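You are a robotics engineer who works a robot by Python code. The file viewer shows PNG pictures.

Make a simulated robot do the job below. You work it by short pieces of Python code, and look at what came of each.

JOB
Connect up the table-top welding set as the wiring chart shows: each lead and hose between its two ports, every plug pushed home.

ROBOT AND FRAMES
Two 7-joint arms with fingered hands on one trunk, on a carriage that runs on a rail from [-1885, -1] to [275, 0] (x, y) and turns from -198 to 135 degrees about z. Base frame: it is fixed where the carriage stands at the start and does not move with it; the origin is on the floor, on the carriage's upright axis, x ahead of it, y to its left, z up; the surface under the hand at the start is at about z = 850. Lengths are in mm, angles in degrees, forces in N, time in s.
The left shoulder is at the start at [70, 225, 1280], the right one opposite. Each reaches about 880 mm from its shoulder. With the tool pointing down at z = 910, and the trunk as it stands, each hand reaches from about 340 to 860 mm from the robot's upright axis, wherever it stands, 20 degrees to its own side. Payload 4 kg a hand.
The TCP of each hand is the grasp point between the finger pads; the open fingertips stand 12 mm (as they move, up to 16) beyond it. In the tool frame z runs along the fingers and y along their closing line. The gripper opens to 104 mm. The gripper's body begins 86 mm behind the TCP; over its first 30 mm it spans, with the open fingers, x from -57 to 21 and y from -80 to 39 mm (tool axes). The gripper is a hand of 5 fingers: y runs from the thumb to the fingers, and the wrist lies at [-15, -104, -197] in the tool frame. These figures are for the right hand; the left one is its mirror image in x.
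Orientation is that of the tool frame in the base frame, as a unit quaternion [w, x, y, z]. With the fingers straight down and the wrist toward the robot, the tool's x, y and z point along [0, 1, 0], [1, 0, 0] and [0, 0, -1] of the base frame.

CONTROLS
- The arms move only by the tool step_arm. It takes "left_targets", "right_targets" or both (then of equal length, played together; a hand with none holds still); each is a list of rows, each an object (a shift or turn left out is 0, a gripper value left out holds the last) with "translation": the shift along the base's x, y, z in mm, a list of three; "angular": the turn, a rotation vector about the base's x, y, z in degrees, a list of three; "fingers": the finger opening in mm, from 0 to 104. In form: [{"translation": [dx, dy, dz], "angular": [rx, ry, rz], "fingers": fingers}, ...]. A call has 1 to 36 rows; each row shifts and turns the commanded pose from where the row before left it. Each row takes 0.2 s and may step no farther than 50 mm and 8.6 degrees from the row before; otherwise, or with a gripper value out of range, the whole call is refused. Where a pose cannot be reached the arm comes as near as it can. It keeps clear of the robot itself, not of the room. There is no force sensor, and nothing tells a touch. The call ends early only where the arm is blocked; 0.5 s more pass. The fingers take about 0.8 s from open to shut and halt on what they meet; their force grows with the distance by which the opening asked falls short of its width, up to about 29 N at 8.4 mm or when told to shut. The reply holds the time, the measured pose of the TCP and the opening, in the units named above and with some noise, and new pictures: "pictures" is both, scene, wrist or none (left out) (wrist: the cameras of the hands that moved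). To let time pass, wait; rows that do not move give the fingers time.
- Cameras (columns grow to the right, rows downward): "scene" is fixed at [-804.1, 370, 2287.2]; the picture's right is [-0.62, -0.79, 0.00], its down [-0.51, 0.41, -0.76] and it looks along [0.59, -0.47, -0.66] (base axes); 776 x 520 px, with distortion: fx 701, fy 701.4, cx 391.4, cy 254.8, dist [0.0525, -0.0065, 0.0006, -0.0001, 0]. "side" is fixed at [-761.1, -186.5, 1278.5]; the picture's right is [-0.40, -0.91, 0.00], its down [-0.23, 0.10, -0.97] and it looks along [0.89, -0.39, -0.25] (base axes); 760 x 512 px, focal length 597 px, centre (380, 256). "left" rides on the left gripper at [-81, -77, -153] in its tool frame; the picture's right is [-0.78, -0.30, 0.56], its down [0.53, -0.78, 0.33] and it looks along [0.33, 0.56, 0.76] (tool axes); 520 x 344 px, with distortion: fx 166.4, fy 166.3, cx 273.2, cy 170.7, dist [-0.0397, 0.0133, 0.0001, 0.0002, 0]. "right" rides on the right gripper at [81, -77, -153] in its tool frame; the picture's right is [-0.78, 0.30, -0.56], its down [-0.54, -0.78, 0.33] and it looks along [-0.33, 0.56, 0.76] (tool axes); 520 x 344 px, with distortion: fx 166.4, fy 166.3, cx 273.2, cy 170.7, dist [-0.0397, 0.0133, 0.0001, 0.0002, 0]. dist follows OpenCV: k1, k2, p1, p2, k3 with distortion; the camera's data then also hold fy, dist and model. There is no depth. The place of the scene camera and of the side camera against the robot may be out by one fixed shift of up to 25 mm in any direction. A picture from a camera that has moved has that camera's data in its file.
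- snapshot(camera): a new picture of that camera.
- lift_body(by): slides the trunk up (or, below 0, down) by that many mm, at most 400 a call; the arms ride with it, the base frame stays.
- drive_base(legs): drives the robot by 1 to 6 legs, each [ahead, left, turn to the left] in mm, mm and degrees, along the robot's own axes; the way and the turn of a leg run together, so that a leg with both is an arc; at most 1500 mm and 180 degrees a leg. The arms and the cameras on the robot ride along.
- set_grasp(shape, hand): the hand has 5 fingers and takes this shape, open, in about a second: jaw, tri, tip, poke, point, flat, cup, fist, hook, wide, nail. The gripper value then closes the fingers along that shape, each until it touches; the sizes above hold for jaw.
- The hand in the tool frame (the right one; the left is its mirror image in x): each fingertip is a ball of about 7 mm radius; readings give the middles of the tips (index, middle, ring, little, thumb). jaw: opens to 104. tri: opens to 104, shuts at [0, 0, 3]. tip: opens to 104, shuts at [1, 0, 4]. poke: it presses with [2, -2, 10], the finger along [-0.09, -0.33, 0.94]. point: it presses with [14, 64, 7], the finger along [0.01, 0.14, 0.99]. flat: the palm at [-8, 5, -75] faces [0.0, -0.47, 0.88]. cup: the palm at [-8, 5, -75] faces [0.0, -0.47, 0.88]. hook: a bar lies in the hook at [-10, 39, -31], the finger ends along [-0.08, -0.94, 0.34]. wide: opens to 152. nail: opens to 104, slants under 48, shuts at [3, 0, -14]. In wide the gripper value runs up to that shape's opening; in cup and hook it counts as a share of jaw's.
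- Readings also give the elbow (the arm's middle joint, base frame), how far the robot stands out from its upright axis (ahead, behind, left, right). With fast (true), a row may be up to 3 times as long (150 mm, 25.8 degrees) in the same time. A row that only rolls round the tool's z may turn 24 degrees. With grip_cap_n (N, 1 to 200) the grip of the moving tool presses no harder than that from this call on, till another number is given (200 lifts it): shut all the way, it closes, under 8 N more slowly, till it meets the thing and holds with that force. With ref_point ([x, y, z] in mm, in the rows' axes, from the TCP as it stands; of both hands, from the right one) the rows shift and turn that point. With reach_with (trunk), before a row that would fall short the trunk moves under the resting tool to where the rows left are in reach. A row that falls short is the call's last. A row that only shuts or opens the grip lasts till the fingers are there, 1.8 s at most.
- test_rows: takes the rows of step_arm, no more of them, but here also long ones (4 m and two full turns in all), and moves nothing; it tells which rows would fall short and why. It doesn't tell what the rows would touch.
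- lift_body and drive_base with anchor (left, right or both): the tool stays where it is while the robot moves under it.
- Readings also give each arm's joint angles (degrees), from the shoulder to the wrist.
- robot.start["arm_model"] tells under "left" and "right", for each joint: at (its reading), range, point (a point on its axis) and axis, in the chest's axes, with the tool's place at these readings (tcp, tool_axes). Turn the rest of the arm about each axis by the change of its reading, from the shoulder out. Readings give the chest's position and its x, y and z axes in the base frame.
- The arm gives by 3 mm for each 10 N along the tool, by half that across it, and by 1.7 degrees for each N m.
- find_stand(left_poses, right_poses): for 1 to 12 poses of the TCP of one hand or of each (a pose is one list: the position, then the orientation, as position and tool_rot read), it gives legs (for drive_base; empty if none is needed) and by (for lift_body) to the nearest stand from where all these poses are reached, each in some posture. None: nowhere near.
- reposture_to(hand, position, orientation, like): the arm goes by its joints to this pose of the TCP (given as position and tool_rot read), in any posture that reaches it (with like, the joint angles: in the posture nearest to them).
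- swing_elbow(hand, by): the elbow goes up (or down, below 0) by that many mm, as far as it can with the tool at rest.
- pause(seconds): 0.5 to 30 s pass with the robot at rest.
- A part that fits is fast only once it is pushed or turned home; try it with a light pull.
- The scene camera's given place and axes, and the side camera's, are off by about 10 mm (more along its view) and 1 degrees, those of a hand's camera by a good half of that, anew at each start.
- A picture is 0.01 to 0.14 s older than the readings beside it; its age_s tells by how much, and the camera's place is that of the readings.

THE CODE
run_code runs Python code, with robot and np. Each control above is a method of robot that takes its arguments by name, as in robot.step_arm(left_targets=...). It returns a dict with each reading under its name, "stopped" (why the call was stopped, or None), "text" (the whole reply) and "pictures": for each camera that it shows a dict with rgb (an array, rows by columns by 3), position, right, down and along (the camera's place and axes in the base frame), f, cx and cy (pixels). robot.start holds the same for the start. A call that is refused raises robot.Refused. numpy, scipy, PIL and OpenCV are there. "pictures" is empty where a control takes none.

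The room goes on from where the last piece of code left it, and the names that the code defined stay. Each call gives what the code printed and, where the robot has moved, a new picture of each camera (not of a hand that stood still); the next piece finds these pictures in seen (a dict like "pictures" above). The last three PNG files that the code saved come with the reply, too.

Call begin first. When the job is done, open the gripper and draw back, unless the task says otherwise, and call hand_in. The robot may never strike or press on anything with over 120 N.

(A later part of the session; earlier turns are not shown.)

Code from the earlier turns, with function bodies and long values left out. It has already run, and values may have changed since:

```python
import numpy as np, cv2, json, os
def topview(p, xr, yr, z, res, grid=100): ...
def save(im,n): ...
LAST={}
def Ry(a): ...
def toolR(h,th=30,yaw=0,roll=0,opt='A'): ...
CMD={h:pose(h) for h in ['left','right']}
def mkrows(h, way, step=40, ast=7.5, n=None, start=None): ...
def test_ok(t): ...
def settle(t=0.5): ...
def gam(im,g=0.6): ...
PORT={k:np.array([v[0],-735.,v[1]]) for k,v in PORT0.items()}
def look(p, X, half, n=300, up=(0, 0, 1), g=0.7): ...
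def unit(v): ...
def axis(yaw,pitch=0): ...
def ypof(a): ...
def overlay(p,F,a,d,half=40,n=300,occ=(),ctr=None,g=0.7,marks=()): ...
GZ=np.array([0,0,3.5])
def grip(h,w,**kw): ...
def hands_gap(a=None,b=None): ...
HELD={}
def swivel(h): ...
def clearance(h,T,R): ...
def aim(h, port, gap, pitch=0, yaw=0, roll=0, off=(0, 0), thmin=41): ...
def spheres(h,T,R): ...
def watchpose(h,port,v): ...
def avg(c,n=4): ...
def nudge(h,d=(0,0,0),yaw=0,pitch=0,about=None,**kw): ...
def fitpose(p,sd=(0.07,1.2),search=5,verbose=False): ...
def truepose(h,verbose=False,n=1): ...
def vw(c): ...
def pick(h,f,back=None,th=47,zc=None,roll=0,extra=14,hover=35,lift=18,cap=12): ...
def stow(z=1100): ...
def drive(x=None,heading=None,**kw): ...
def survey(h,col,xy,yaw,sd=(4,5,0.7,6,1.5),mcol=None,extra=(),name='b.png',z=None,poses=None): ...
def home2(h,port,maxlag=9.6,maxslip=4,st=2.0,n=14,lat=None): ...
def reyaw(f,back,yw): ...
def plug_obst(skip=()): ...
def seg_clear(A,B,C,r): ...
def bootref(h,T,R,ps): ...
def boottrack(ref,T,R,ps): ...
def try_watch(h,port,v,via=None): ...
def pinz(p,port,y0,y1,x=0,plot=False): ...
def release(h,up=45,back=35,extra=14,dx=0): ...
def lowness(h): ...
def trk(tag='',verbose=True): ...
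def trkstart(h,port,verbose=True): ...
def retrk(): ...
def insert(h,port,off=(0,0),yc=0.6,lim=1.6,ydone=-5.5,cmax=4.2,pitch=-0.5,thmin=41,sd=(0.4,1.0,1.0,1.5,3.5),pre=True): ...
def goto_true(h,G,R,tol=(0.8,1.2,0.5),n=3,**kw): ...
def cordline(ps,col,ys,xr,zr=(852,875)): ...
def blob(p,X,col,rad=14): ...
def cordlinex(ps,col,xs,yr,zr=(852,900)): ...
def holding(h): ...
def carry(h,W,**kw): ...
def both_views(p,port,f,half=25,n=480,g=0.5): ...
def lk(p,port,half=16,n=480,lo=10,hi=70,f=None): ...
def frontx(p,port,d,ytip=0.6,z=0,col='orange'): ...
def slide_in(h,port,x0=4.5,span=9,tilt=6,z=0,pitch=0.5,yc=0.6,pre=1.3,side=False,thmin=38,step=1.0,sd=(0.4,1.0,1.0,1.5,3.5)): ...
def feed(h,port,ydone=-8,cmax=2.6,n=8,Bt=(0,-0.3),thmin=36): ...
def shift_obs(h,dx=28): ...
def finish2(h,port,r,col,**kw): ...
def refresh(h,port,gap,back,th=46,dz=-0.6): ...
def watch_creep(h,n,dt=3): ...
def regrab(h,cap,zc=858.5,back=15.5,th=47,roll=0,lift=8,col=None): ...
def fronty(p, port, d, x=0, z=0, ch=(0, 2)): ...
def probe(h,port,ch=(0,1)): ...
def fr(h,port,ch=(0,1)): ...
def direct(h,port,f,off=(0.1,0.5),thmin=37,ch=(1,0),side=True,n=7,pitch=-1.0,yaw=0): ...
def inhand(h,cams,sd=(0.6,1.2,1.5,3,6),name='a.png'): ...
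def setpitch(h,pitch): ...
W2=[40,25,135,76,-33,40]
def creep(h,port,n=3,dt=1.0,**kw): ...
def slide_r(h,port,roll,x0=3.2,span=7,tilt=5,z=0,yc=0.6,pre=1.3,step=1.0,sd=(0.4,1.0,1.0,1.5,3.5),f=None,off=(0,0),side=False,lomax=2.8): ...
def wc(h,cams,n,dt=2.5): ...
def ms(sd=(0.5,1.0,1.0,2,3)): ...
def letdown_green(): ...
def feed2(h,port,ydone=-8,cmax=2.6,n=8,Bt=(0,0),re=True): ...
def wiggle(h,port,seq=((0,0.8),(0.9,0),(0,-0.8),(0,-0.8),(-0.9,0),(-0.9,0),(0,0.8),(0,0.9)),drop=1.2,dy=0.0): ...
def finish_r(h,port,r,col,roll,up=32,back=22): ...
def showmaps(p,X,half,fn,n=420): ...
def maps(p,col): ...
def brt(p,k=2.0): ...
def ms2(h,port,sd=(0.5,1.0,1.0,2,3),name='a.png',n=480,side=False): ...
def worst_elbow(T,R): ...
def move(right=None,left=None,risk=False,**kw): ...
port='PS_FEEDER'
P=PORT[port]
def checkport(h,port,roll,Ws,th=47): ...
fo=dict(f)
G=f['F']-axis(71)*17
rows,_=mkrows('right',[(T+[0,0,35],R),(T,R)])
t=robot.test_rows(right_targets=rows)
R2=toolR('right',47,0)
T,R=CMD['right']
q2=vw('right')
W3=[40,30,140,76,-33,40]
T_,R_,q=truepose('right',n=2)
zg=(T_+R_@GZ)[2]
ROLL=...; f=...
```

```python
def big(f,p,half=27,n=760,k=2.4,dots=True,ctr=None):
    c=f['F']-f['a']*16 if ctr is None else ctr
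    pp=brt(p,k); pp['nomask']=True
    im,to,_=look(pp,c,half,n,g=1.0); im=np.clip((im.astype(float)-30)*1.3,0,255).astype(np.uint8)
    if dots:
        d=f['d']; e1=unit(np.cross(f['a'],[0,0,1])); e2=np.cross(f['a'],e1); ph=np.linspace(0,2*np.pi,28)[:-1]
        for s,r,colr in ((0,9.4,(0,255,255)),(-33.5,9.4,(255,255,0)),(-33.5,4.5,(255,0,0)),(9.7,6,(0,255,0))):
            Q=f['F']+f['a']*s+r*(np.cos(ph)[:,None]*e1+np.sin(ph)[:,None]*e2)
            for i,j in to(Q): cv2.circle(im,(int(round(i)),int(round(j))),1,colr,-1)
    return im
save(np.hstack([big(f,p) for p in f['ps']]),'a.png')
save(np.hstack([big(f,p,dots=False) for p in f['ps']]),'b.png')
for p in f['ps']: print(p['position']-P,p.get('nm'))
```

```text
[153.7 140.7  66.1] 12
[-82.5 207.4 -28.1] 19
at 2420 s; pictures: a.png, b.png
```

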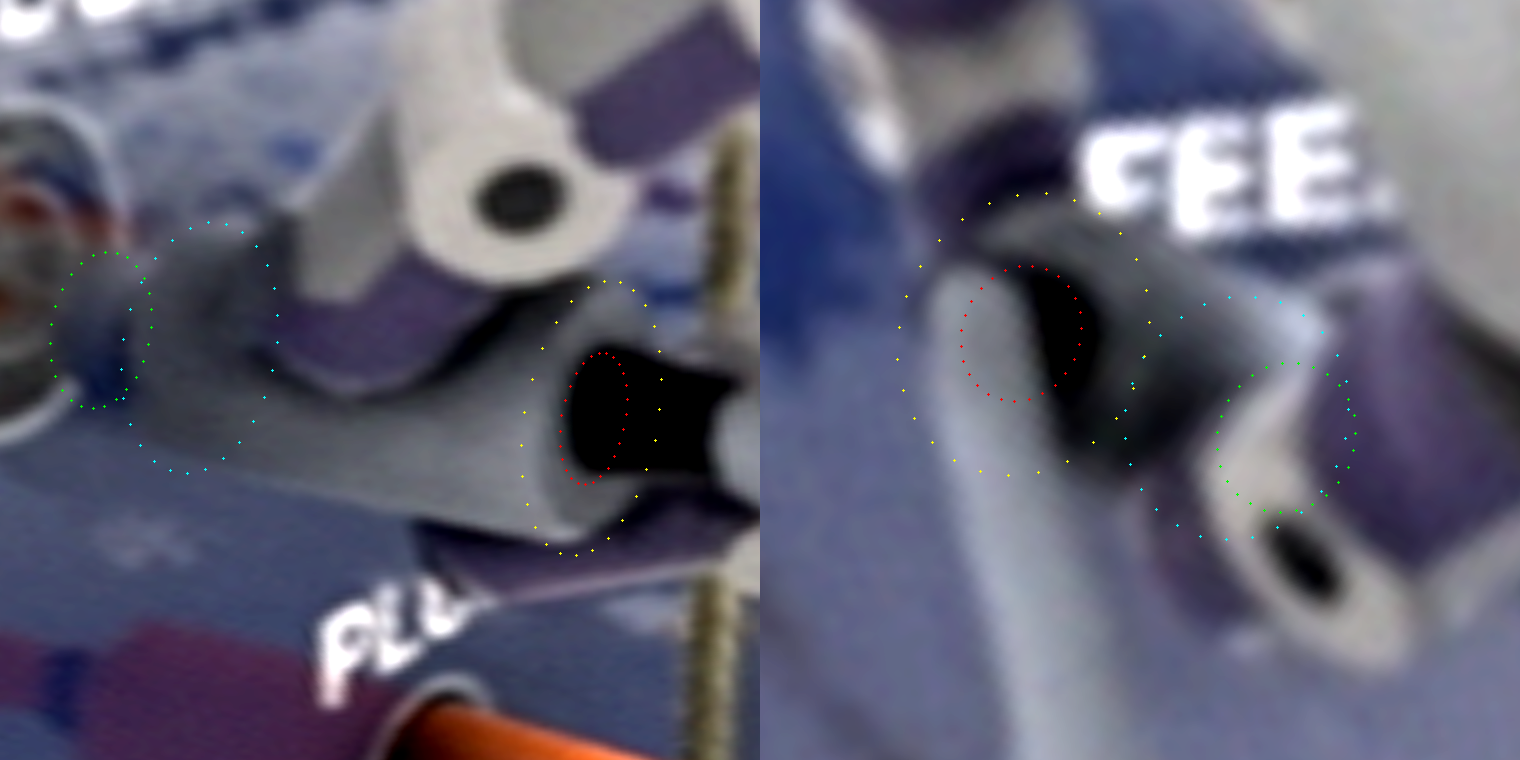

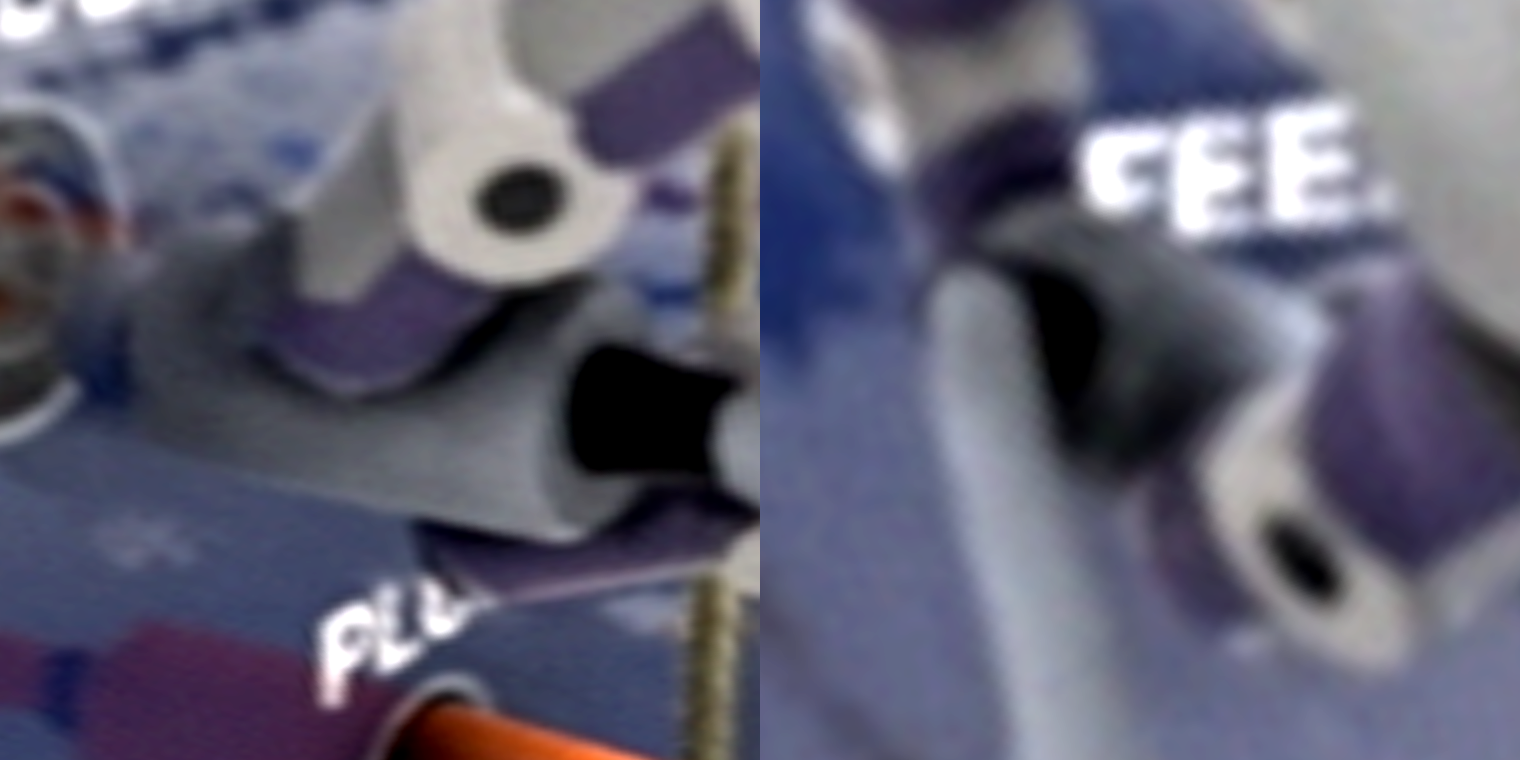

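```python
def adjust(h,f,d):
    g=HELD[h]; g['F']=g['F']+f['R'].T@np.array(d,float); f['F']=f['F']+d; f['tip']=f['tip']+d
def slide2(h,port,roll,f,x0=3.0,span=7,tilt=4,ycon0=-1.3,pre=1.3,step=1.0,off=(0,0)):
    # as slide_r but keeps the present in-hand model (no refit)
    sg=1 if h=='right' else -1; M=Ry(roll); u=M[:,0]*sg; w=M[:,2]; o=np.array([off[0],0,off[1]])
    yw,pt=ypof(M@axis(sg*tilt,0.0))
    trkstart(h,port,verbose=False)
    nudge(h,o+u*x0+[0,ycon0+4.5,0]-f['tip'],yaw=yw-f['yp'][0],pitch=pt-f['yp'][1],margin=-14); r=trk('pre')
    retrk(); r=trk(verbose=False)
    for k in range(2):
        e=o+u*x0-r['tip']; e[1]=min(ycon0+1.6-r['y'],0)
        if k and abs(e@u)<0.8 and abs(e@w)<0.5: break
        nudge(h,e,margin=-14); r=trk(verbose=False)
    c0=r['lag'][1]+r['slip'][1]; ycon=None
    def show(): print('    y %.1f c %.1f'%(r['y'],c),'hand u,w %.1f %.1f'%(r['tip']@u,r['tip']@w),'boot %.1f %.1f'%(r['B']@u,r['B']@w),'slip u,y,w %.1f %.1f %.1f'%(r['slip']@u,r['slip'][1],r['slip']@w),r['c'])
    st=max(r['y']-(ycon0-0.5),1.0)
    for k in range(5):
        nudge(h,np.array([0,-st,0])+w*np.clip(((o-r['tip'])@w)*0.5,-.5,.5),margin=-14); r=trk(verbose=False); c=r['lag'][1]+r['slip'][1]-c0; st=1.0; show()
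        if not holding(h): return 'lost',r
        if r['y']<ycon0-2.8: return 'in',r
        if c>pre-0.2 and r['y']<ycon0+2: ycon=r['y']; break
    if ycon is None: ycon=r['y']
    s0=r['slip']@u
    for k in range(int(span/step)):
        nudge(h,-u*step+[0,float(np.clip((c-pre)*0.7,-1.0,0.5)),0]+w*float(np.clip(((o-r['tip'])@w)*0.3,-0.4,0.4)),margin=-14); r=trk(verbose=False); c=r['lag'][1]+r['slip'][1]-c0; show()
        if not holding(h): return 'lost',r
        if r['y']<ycon-1.35: return 'in',r
        if abs(r['slip']@u-s0)>1.2: return 'caught',r
        if abs(r['slip']@w)>2.5: return 'pitch',r
    return 'none',r
adjust('right',f,(-1.0,-0.2,0.4))
res,r=slide2('right',port,ROLL,f,off=(0,-0.3)); print(res,holding('right'),LAST.get('time',LAST.get('t')))
p=fitpose(avg('left',3))[0]; save(overlay(brt(p),P,np.array([0,-1.,0]),[0.01]*6,30,600,g=0.9,marks=[P],ctr=P+[0,16,0]),'b.png')
```

```text
pre hand [2.2 3.2 1.8] plug y 3.4 boot [ 0.4 -0.7] lag [ 0.2  0.  -0. ] slip [ 0.5  0.2 -0.2] [0.42, 0.3] w 16.7
    y -0.8 c 1.0 hand u,w 2.5 -0.1 boot 0.1 -1.1 slip u,y,w 0.5 0.5 -0.8 [0.23, 0.12]
    y -1.2 c 1.6 hand u,w 2.6 -0.0 boot 0.5 -1.2 slip u,y,w 0.9 0.8 -0.9 [0.25, 0.11]
    y -1.6 c 1.0 hand u,w 1.7 0.0 boot -0.9 -0.9 slip u,y,w 0.4 0.5 -0.6 [0.21, 0.1]
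    y -2.1 c 0.7 hand u,w 0.5 0.0 boot -4.0 -0.7 slip u,y,w -1.4 0.4 -0.4 [0.33, 0.15]
caught True 2426.5
at 2426 s; pictures: scene, right, side, b.png
```

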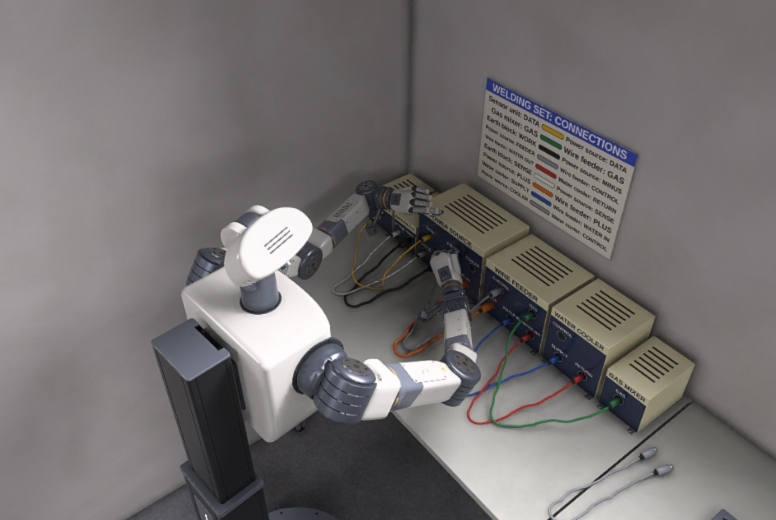

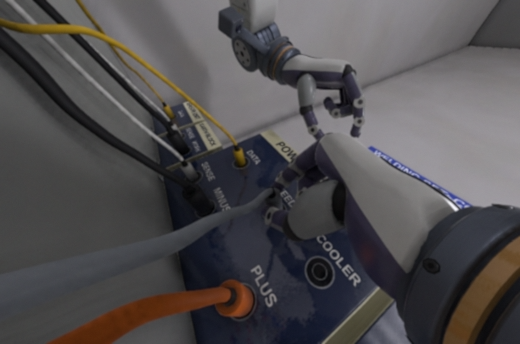

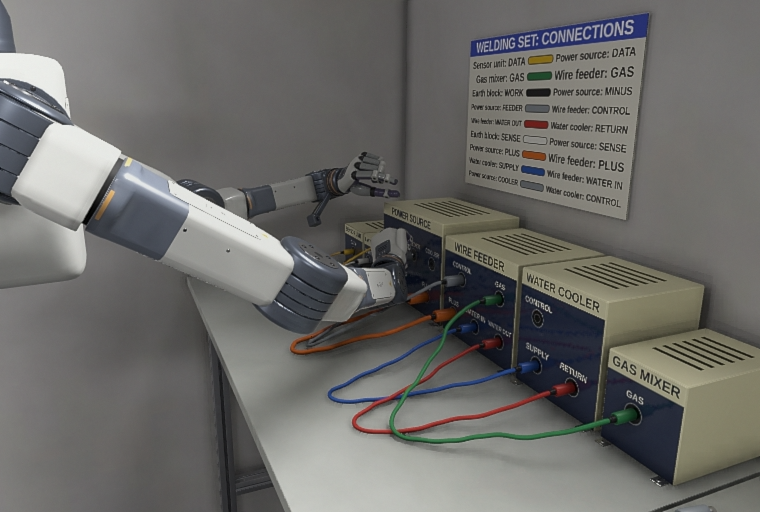

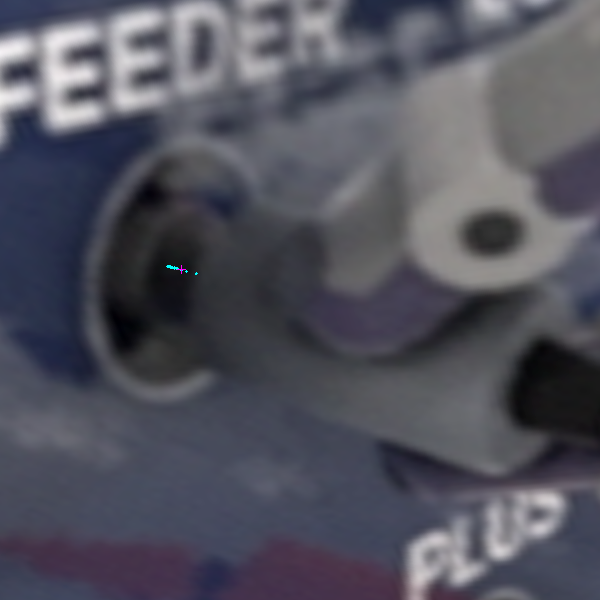

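```python
r=feed2('right',port,ydone=-6.0,Bt=(0.3,0.0),cmax=2.6,n=5); print(holding('right'),LAST.get('time',LAST.get('t')))
p=fitpose(avg('left',3))[0]; save(overlay(brt(p),P,np.array([0,-1.,0]),[0.01]*6,32,600,g=0.9,marks=[P],ctr=P+[0,20,0]),'b.png')
```

```text
y -2.8 c 1.0 hand [ 0.7 -3.7  0.1] boot [ 0.1 -2.5] slip [ 0.3  0.2 -0.1] [0.14, 0.19]
    y -3.1 c 1.5 hand [ 0.5 -4.1  0.6] boot [ 0.2 -0.4] slip [0.3 0.4 0. ] [0.29, 0.22]
    y -3.1 c 3.0 hand [ 0.2 -4.5  1.1] boot [-0.1  0.2] slip [0.3 0.8 0.2] [0.31, 0.24]
True 2429.6
at 2430 s; pictures: scene, right, side, b.png
```

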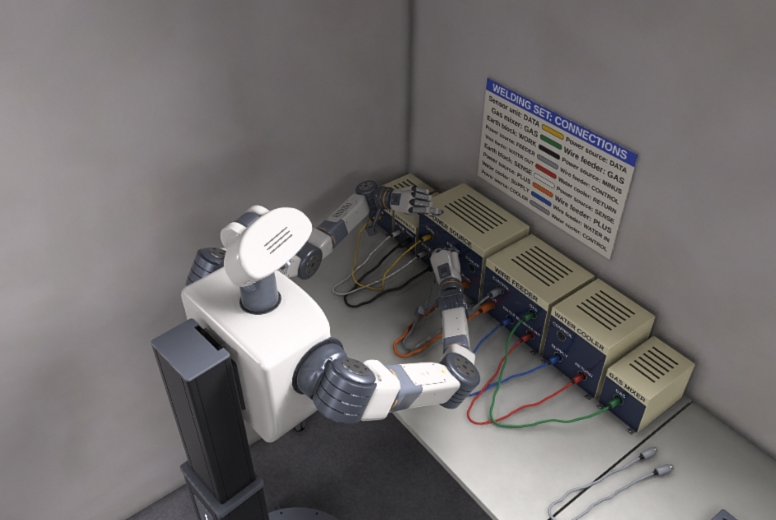

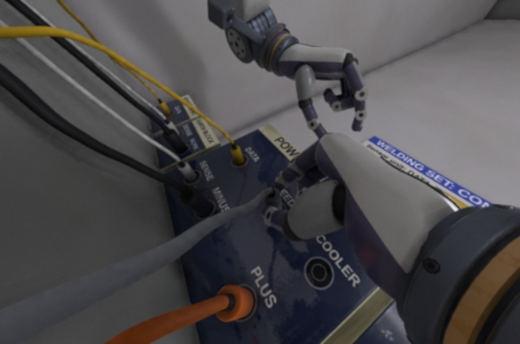

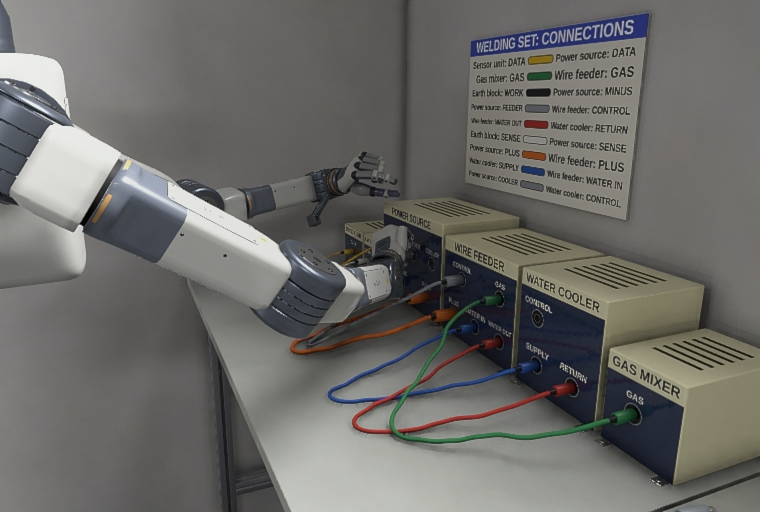

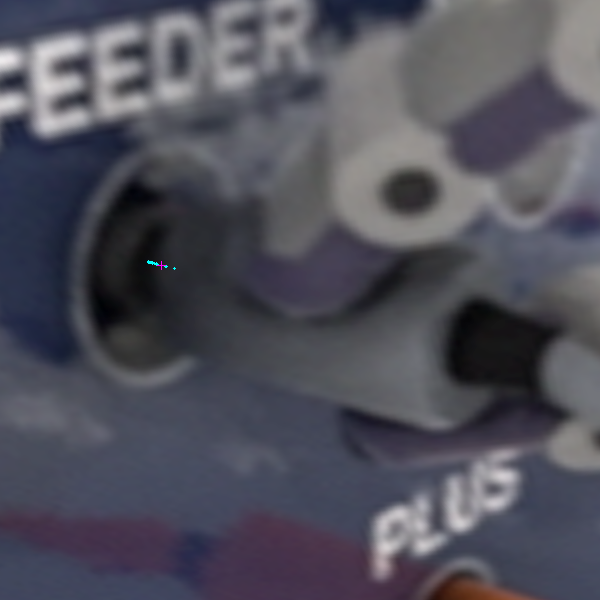

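```python
def rock(h,port,seq=((0,1.8),(1.8,0),(0,-1.8),(0,-1.8),(-1.8,0),(-1.8,0),(0,1.8),(0,1.8)),drop=1.0,dy=0.0):
    r=trk(verbose=False); y0=r['y']
    for yw,pt in seq:
        nudge(h,(0,dy,0),yaw=yw,pitch=pt,margin=-14); r=trk(verbose=False)
        print('    y %.1f lag %.1f'%(r['y'],r['lag'][1]),'hand',np.round(r['tip'],1),'boot',np.round(r['B'][[0,2]],1),'slip',np.round(r['slip'],1),r['c'])
        if r['y']<y0-drop or not holding(h): break
    return r
r=rock('right',port,seq=((-1.8,0),(0,1.8),(1.8,0),(1.8,0),(0,-1.8),(0,-1.8),(-1.8,0),(-1.8,0))); print(holding('right'),LAST.get('time',LAST.get('t')))
p=fitpose(avg('left',3))[0]; save(overlay(brt(p),P,np.array([0,-1.,0]),[0.01]*6,32,600,g=0.9,marks=[P],ctr=P+[0,20,0]),'b.png')
```

```text
y -4.2 lag 1.3 hand [ 1.1 -5.4  0.9] boot [2.4 0.3] slip [ 0.6  0.5 -0. ] [0.35, 0.33]
True 2430.6
at 2431 s; pictures: scene, side, b.png
```

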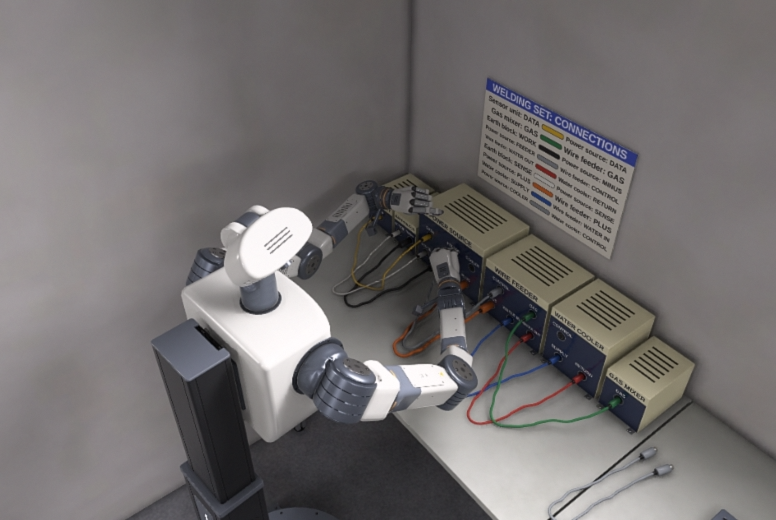

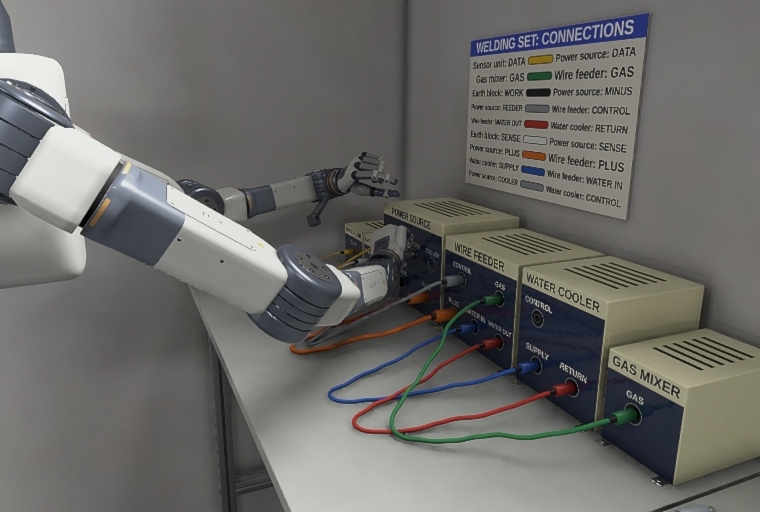

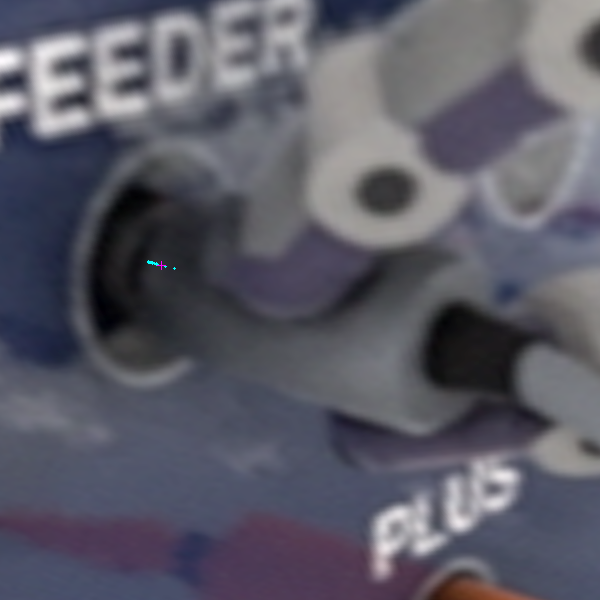

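```python
r=feed2('right',port,ydone=-5.6,Bt=(1.8,0.2),cmax=2.8,n=3)
if r['y']<-4.6 and holding('right'):
    retrk(); grip('right',0,grip_cap_n=20); r=home2('right',port,maxlag=8.3,maxslip=3.0,st=1.8)
print(holding('right'),LAST.get('time',LAST.get('t')))
```

```text
y -4.3 c 2.7 hand [ 1.  -5.6  1. ] boot [2.3 0.4] slip [0.1 0.1 0. ] [0.09, 0.03]
    y -4.8 c 3.6 hand [ 1.4 -6.2  0.3] boot [ 2.6 -0.7] slip [ 0.4  0.3 -0.2] [0.22, 0.12]
0 hand [ 1.8 -8.   1. ] plug y -6.3 boot [3.8 1. ] lag [1.3 3.3 0.4] slip [0.9 0.2 1.2] [0.22, 0.17] w 14.3
1 hand [ 1.8 -8.5  1. ] plug y -6.5 boot [4.  1.4] lag [2.4 4.6 1.7] slip [1.3 0.5 1.4] [0.37, 0.21] w 14.1
2 hand [ 1.5 -8.9  0.4] plug y -6.7 boot [3.6 0.5] lag [3.2 6.  2.2] slip [1.3 0.8 1.3] [0.31, 0.14] w 14.4
3 hand [  0.5 -11.4  -1.1] plug y -9.6 boot [ 1.4 -1.4] lag [3.5 5.3 1.9] slip [-0.   0.4  0.9] [0.21, 0.16] w 14.4
4 hand [ -0.2 -12.   -0.7] plug y -10.2 boot [ 0.4 -0.8] lag [3.7 6.5 2.6] slip [-0.2  0.4  1.1] [0.23, 0.23] w 14.5
5 hand [ -0.2 -12.4  -0.4] plug y -10.4 boot [ 0.4 -0.4] lag [4.1 7.9 3.4] slip [-0.1  0.6  1.2] [0.22, 0.25] w 14.5
6 hand [ -0.  -12.8  -0.3] plug y -10.5 boot [ 0.5 -0.3] lag [4.6 9.3 4.2] slip [-0.2  0.8  1.2] [0.27, 0.27] w 14.5
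theta 60.5 [(np.float64(17.2), 'lilk', 'box'), (np.float64(21.2), 'ringk', 'box')]
True 2440.5
at 2440 s; pictures: scene, right, side, b.png
```

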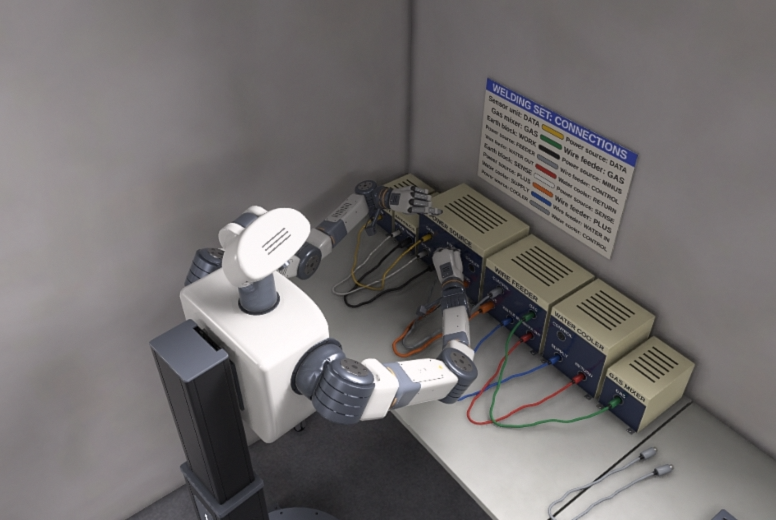

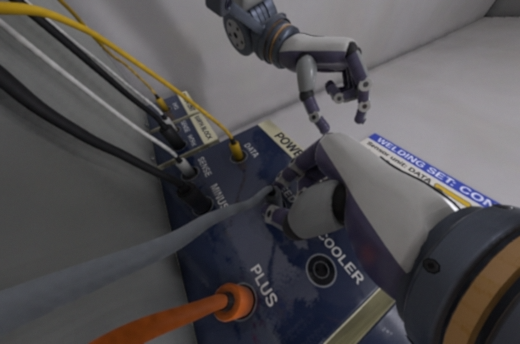

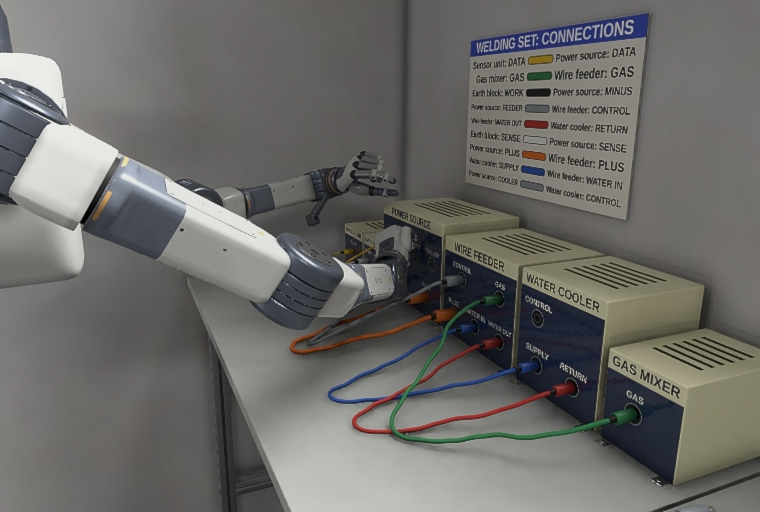

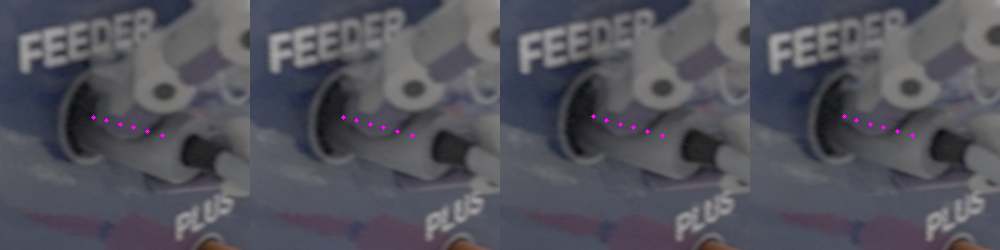

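```python
finish_r('right',port,r,'greyh',ROLL)
```

```text
PS_FEEDER greyh gap 0.7 yaw,pitch [ 0.9 -0. ]
at 2445 s; pictures: scene, right, left, side, a.png
```

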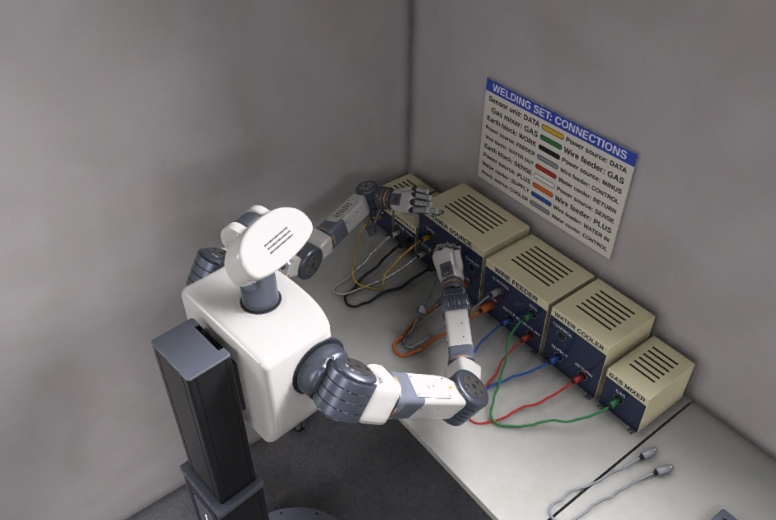

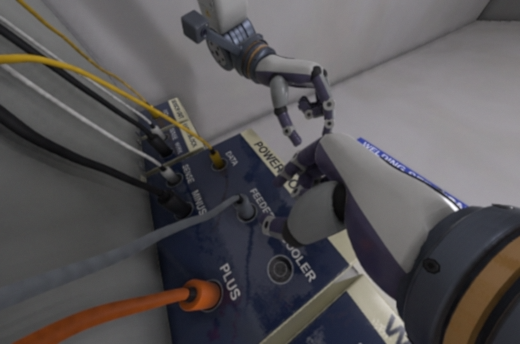

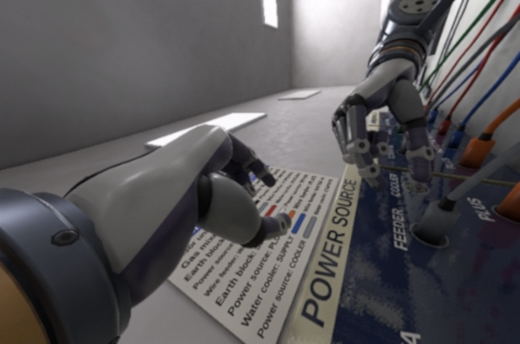

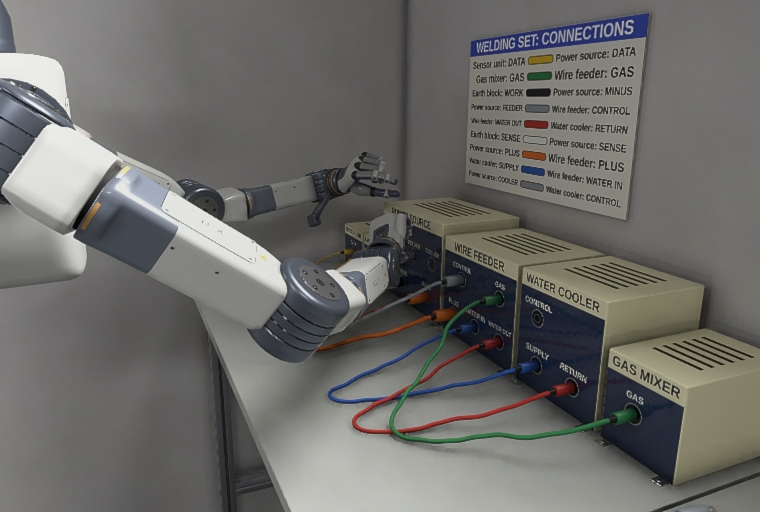

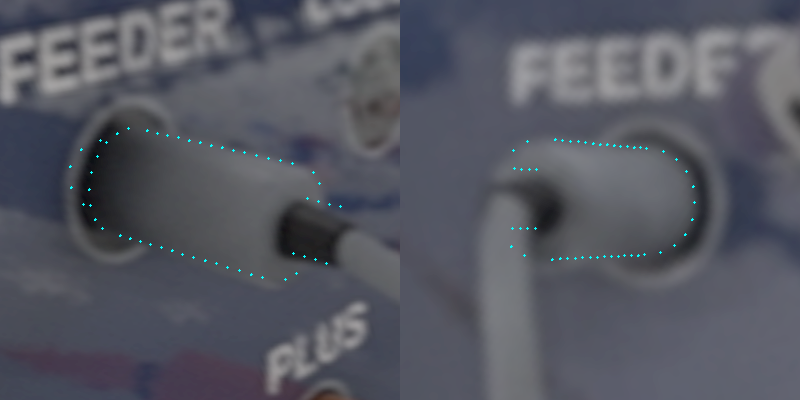

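```python
move(right=[(CMD['right'][0]+[-15,25,40],toolR('right',47,0,-32)),(np.array([200,-635,1105.]),toolR('right',42,0,0))],quiet=True,step=30); settle()
move(left=(np.array([375,-665,1120.]),toolR('left',60,-18,22)),quiet=True,step=25); settle(); print(swivel('left'),LAST['left_elbow'],hands_gap())
drive(-60)
stow(1115); print(LAST['left_elbow'],LAST['right_elbow'])
```

```text
(21, 187, 540) [527.2, -270.1, 1042.9] (np.float64(95.0), 'idxk', 'idxk')
drive None [-57.9, -0.6, -84.2] [  -0.6 -636.4 1104.3] [ 172.7 -663.8 1121.5]
right swivel (52, 249, 434) [-454.4, -343.0, 1107.7]
[372.0, -257.4, 1072.3] [-454.4, -343.0, 1107.7]
at 2457 s; pictures: scene, right, left, side
```

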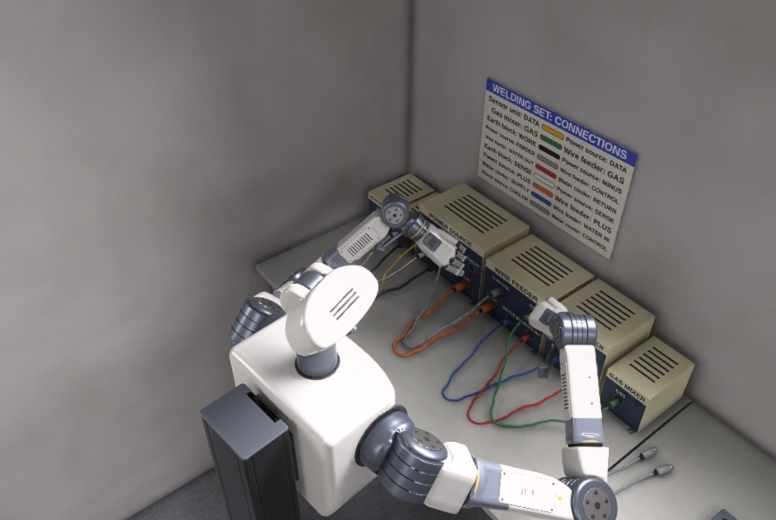

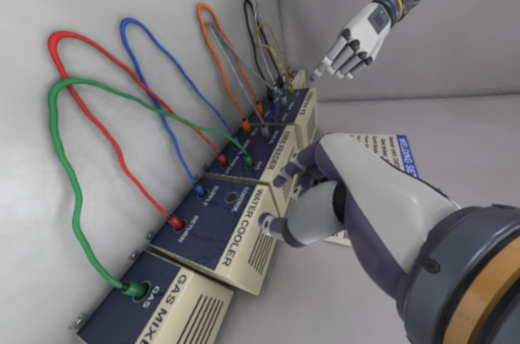

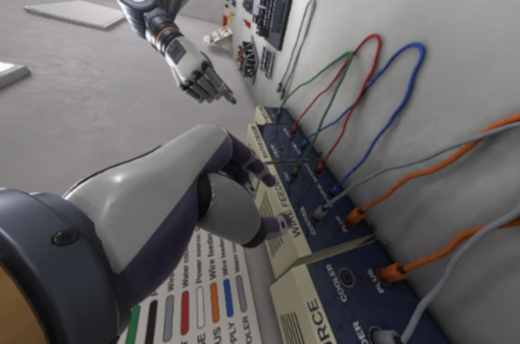

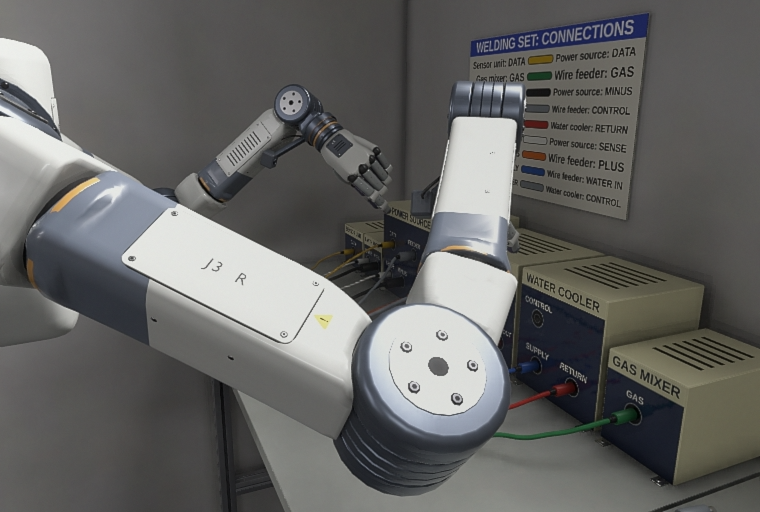

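```python
drive(-207); drive(heading=-87)
move(right=(np.array([-380,-640,1040.]),toolR('right',32,-5)),quiet=True,step=30); settle()
save(gam(topview(vw('right'),(-580,-20),(-790,-320),856,0.7,50),0.8),'a.png')
port='WC_CONTROL'; P=PORT[port]; checkport('right',port,-50,[W2])
```

```text
drive None [-205.9, 0.4, -84.0] [-285.  -630.  1115.2] [  24.1 -599.9 1113.8]
drive None [-209.2, 0.3, -87.1] [-319.1 -625.8 1113.7] [  -9.9 -610.4 1114.2]
-50 True [(np.float64(14.7), 'lilk', 'box'), (np.float64(18.7), 'ringk', 'box')] reach 603.0 obst 38.0
[40, 25, 135, 76, -33, 40] True [155. 136.  60.] [422. 228.] [(np.float64(54.8), 'thb', 'box')] (np.float64(59.3), 'ringk', 'tip') obst 72.0 reach 614.0 tips z 1090.0 213.0
at 2462 s; pictures: scene, right, left, side, a.png
```

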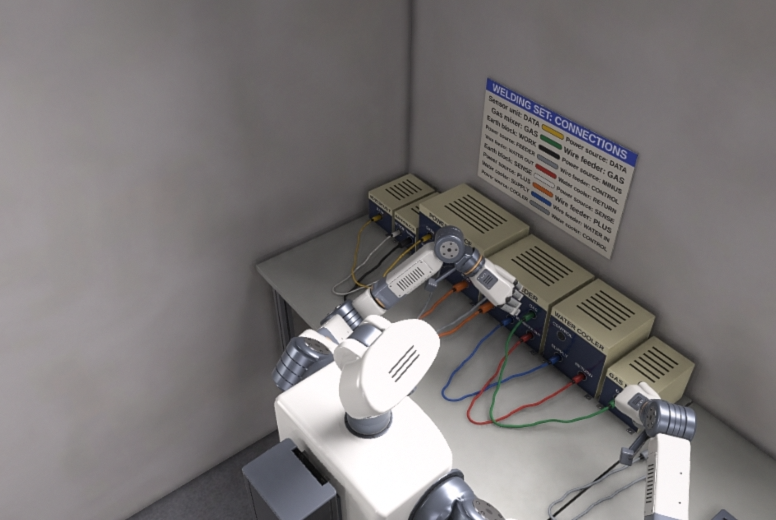

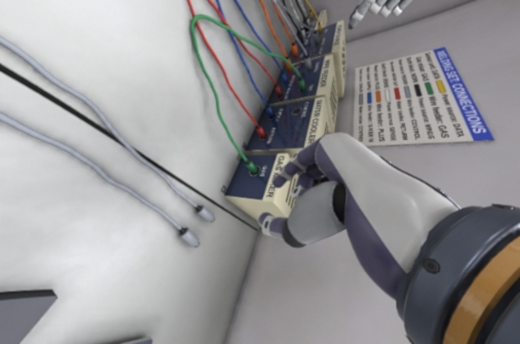

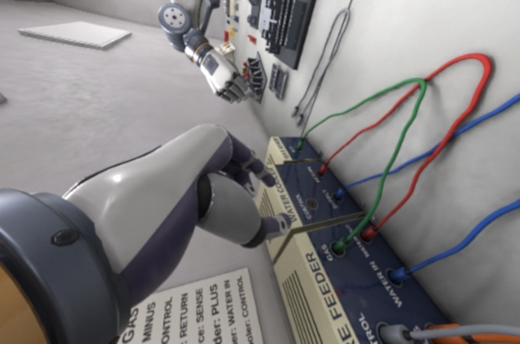

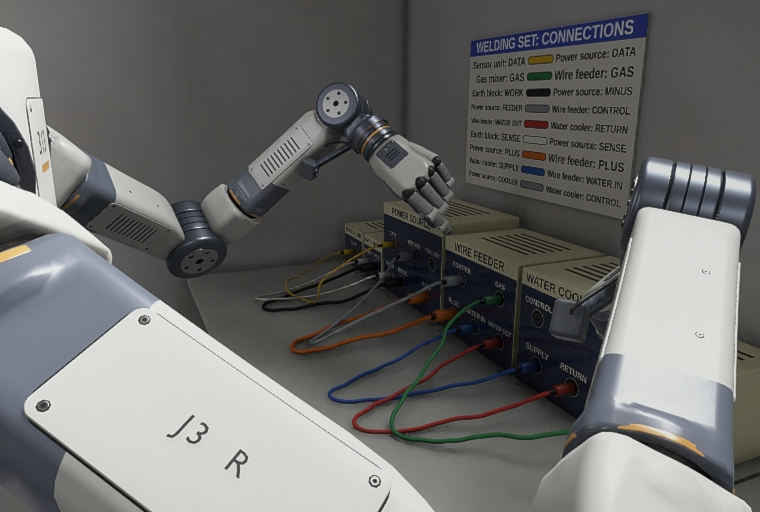

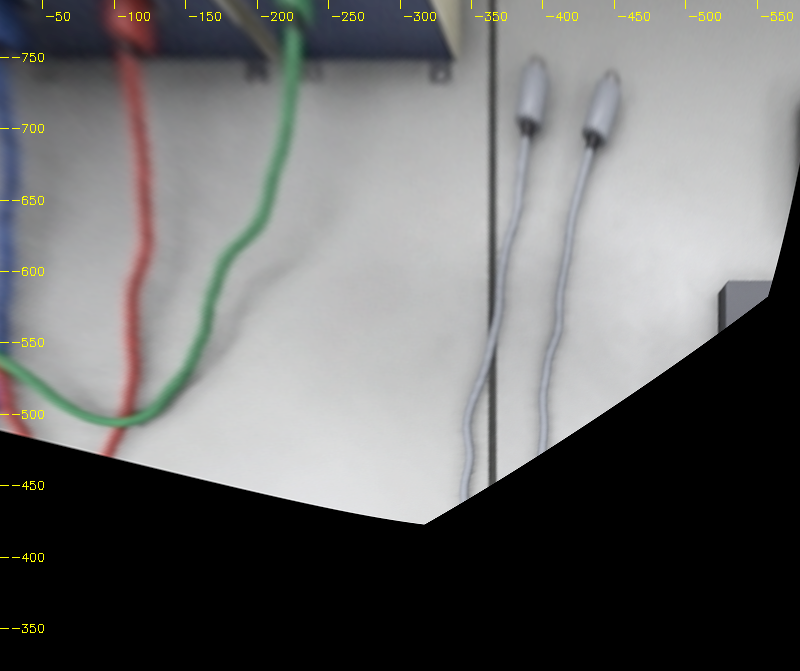

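```python
move(left=[(np.array([-15,-680,1115.]),toolR('left',60,-24,24)),watchpose('right',port,W2)],quiet=True,step=30); settle()
f=survey('right','grey',(-394,-737),-5,sd=(4,5,0.5,6,1.0),mcol='greyt',poses=[((20,0,80),28,-15),((0,-12,48),45,-5)])
yw=f['yp'][0]; R=toolR('right',48,yw); G=f['F']-axis(yw)*20.5; print(clearance('right',G-R@GZ,R)[:4])
```

```text
grey F [-396.4 -732.9  859.8] yp [-9.4 -0.2] n [46, 48] score 46
[(np.float64(24.4), 'idxk', 'table'), (np.float64(27.3), 'cam', 'table'), (np.float64(31.8), 'midk', 'table'), (np.float64(32.3), 'thb', 'table')]
at 2467 s; pictures: scene, right, left, side, b.png
```

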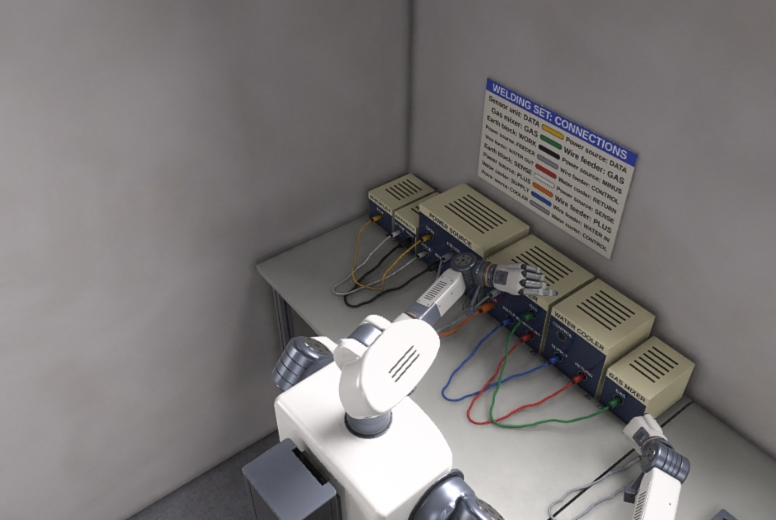

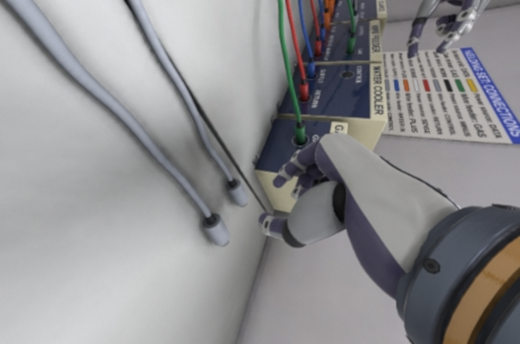

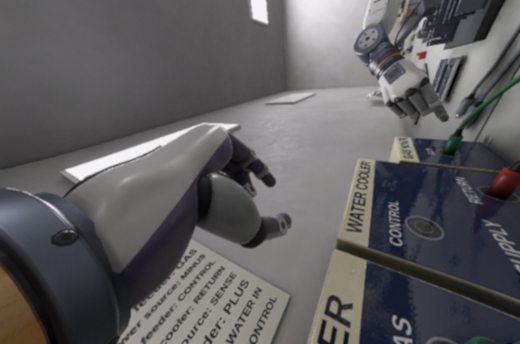

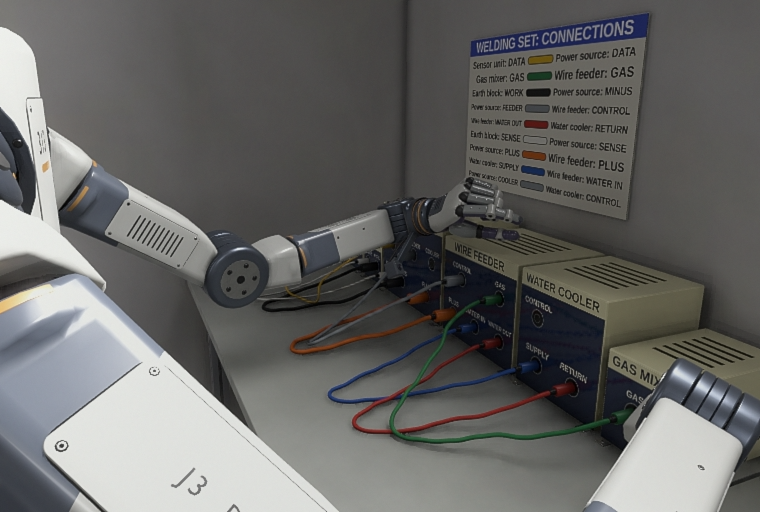

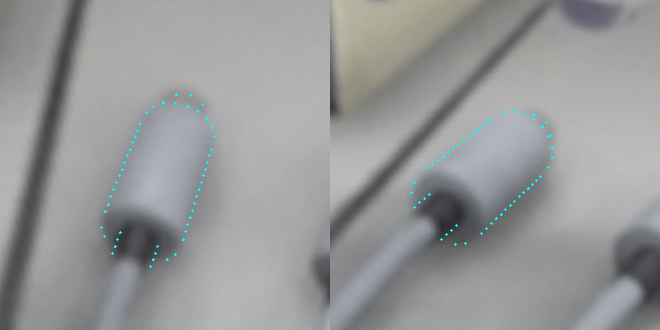

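```python
f['F'][2]=860.5; f['yp']=np.array([-8.5,0])
pick('right',f,back=20.5,cap=12,th=48,zc=859.9,extra=11,lift=0.3); settle(0.6)
T_,R_,q=truepose('right',n=2); print('pinch at grip',T_+R_@GZ)
T,R=CMD['right']; move(right=(T+[0,0,8],R),quiet=True,step=4); settle()
HELD['right']['col']='greyt'
fh=inhand('right',[],sd=(0.6,1.0,1.2,3,2)); print(LAST['right_fingertips'],LAST['right_width'])
```

```text
right pick err [ 0.7 -0.2 -0. ] w 14.3 [1.9, 11.7, 4.0] [0.5, -15.8, 2.2]
pinch at grip [-392.8 -712.8  860.3]
right prior [-1.2 -1.8 20.4  0.  -3.1] fit [-1.4 -2.4 20.1 -0.5 -3.9] n [28]
  world F [-398.7 -732.2  867. ] [-8.9 -0.8] pinch [-394.2 -712.5  867.2] lowness (-0.8, 21.4)
[[1.5, 13.8, 3.8], [-8.1, -3.1, -59.8], [-26.3, -5.0, -66.3], [-36.8, -6.0, -70.5], [1.2, -15.4, 2.4]] 15.1
at 2476 s; pictures: scene, right, side, a.png
```

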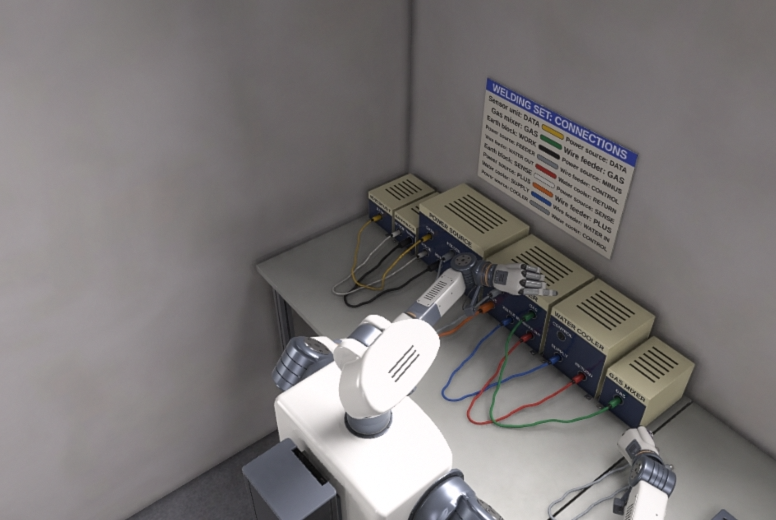

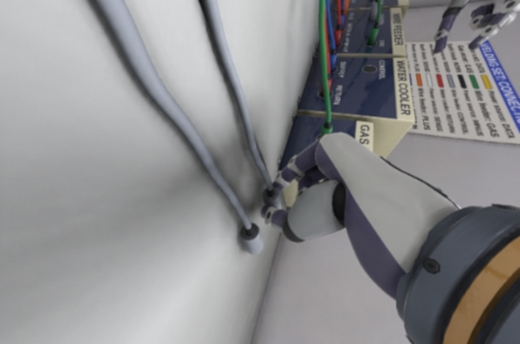

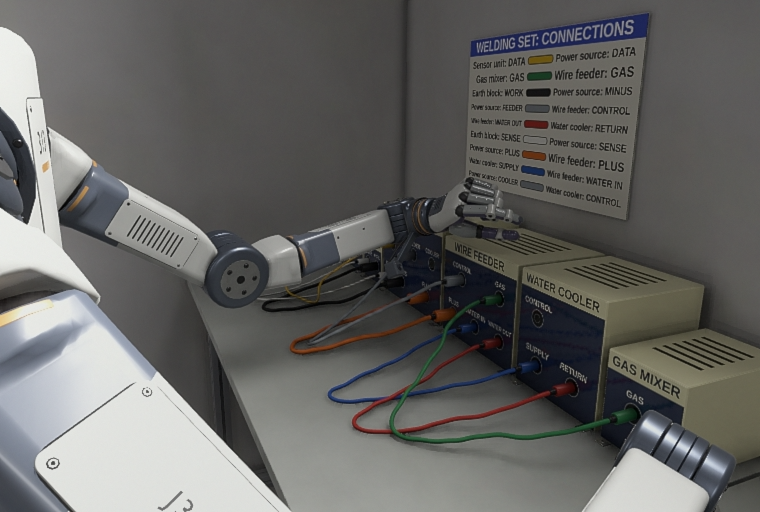

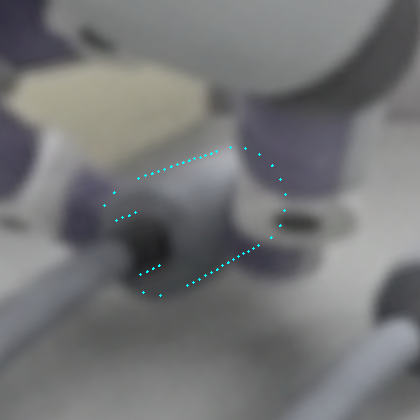

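```python
g=HELD['right']; g['col']='greyh'; ROLL=-50
Ta,Ra=aim('right',port,12,roll=ROLL,pitch=-1,off=(-1,-1))
W=[(np.array([-390,-700,925.]),toolR('right',48,-4,-12)),(np.array([-330,-680,985.]),toolR('right',48,0,-34)),(np.array([-180,-675,995.]),toolR('right',48,2,-46)),(Ta+[-15,15,5],Ra),(Ta,Ra)]
carry('right',[W],step=28,ast=7); settle()
f1=ms2('right',port,(0.7,1.2,1.2,3,4)); settle(0.8); f=ms2('right',port); save(np.vstack([f1['im'],f['im']]),'a.png')
save(np.hstack([big(f,p,k=1.9) for p in f['ps']]),'b.png')
```

```text
t 2480.8 tip [-2.4 10.8  1.6] yp [-3.1  1.5] low (-0.1, 20.7) in-hand [-1.5  0.5] lag [ 0.8 -1.4  2.6] w 13.8
t 2481.6 tip [-2.6 10.6  1.4] yp [-3.3  1.4] low (-0.2, 20.7) in-hand [-1.7  0.6] lag [ 0.8 -1.6  2.4] w 13.8
at 2482 s; pictures: scene, right, side, a.png, b.png
```

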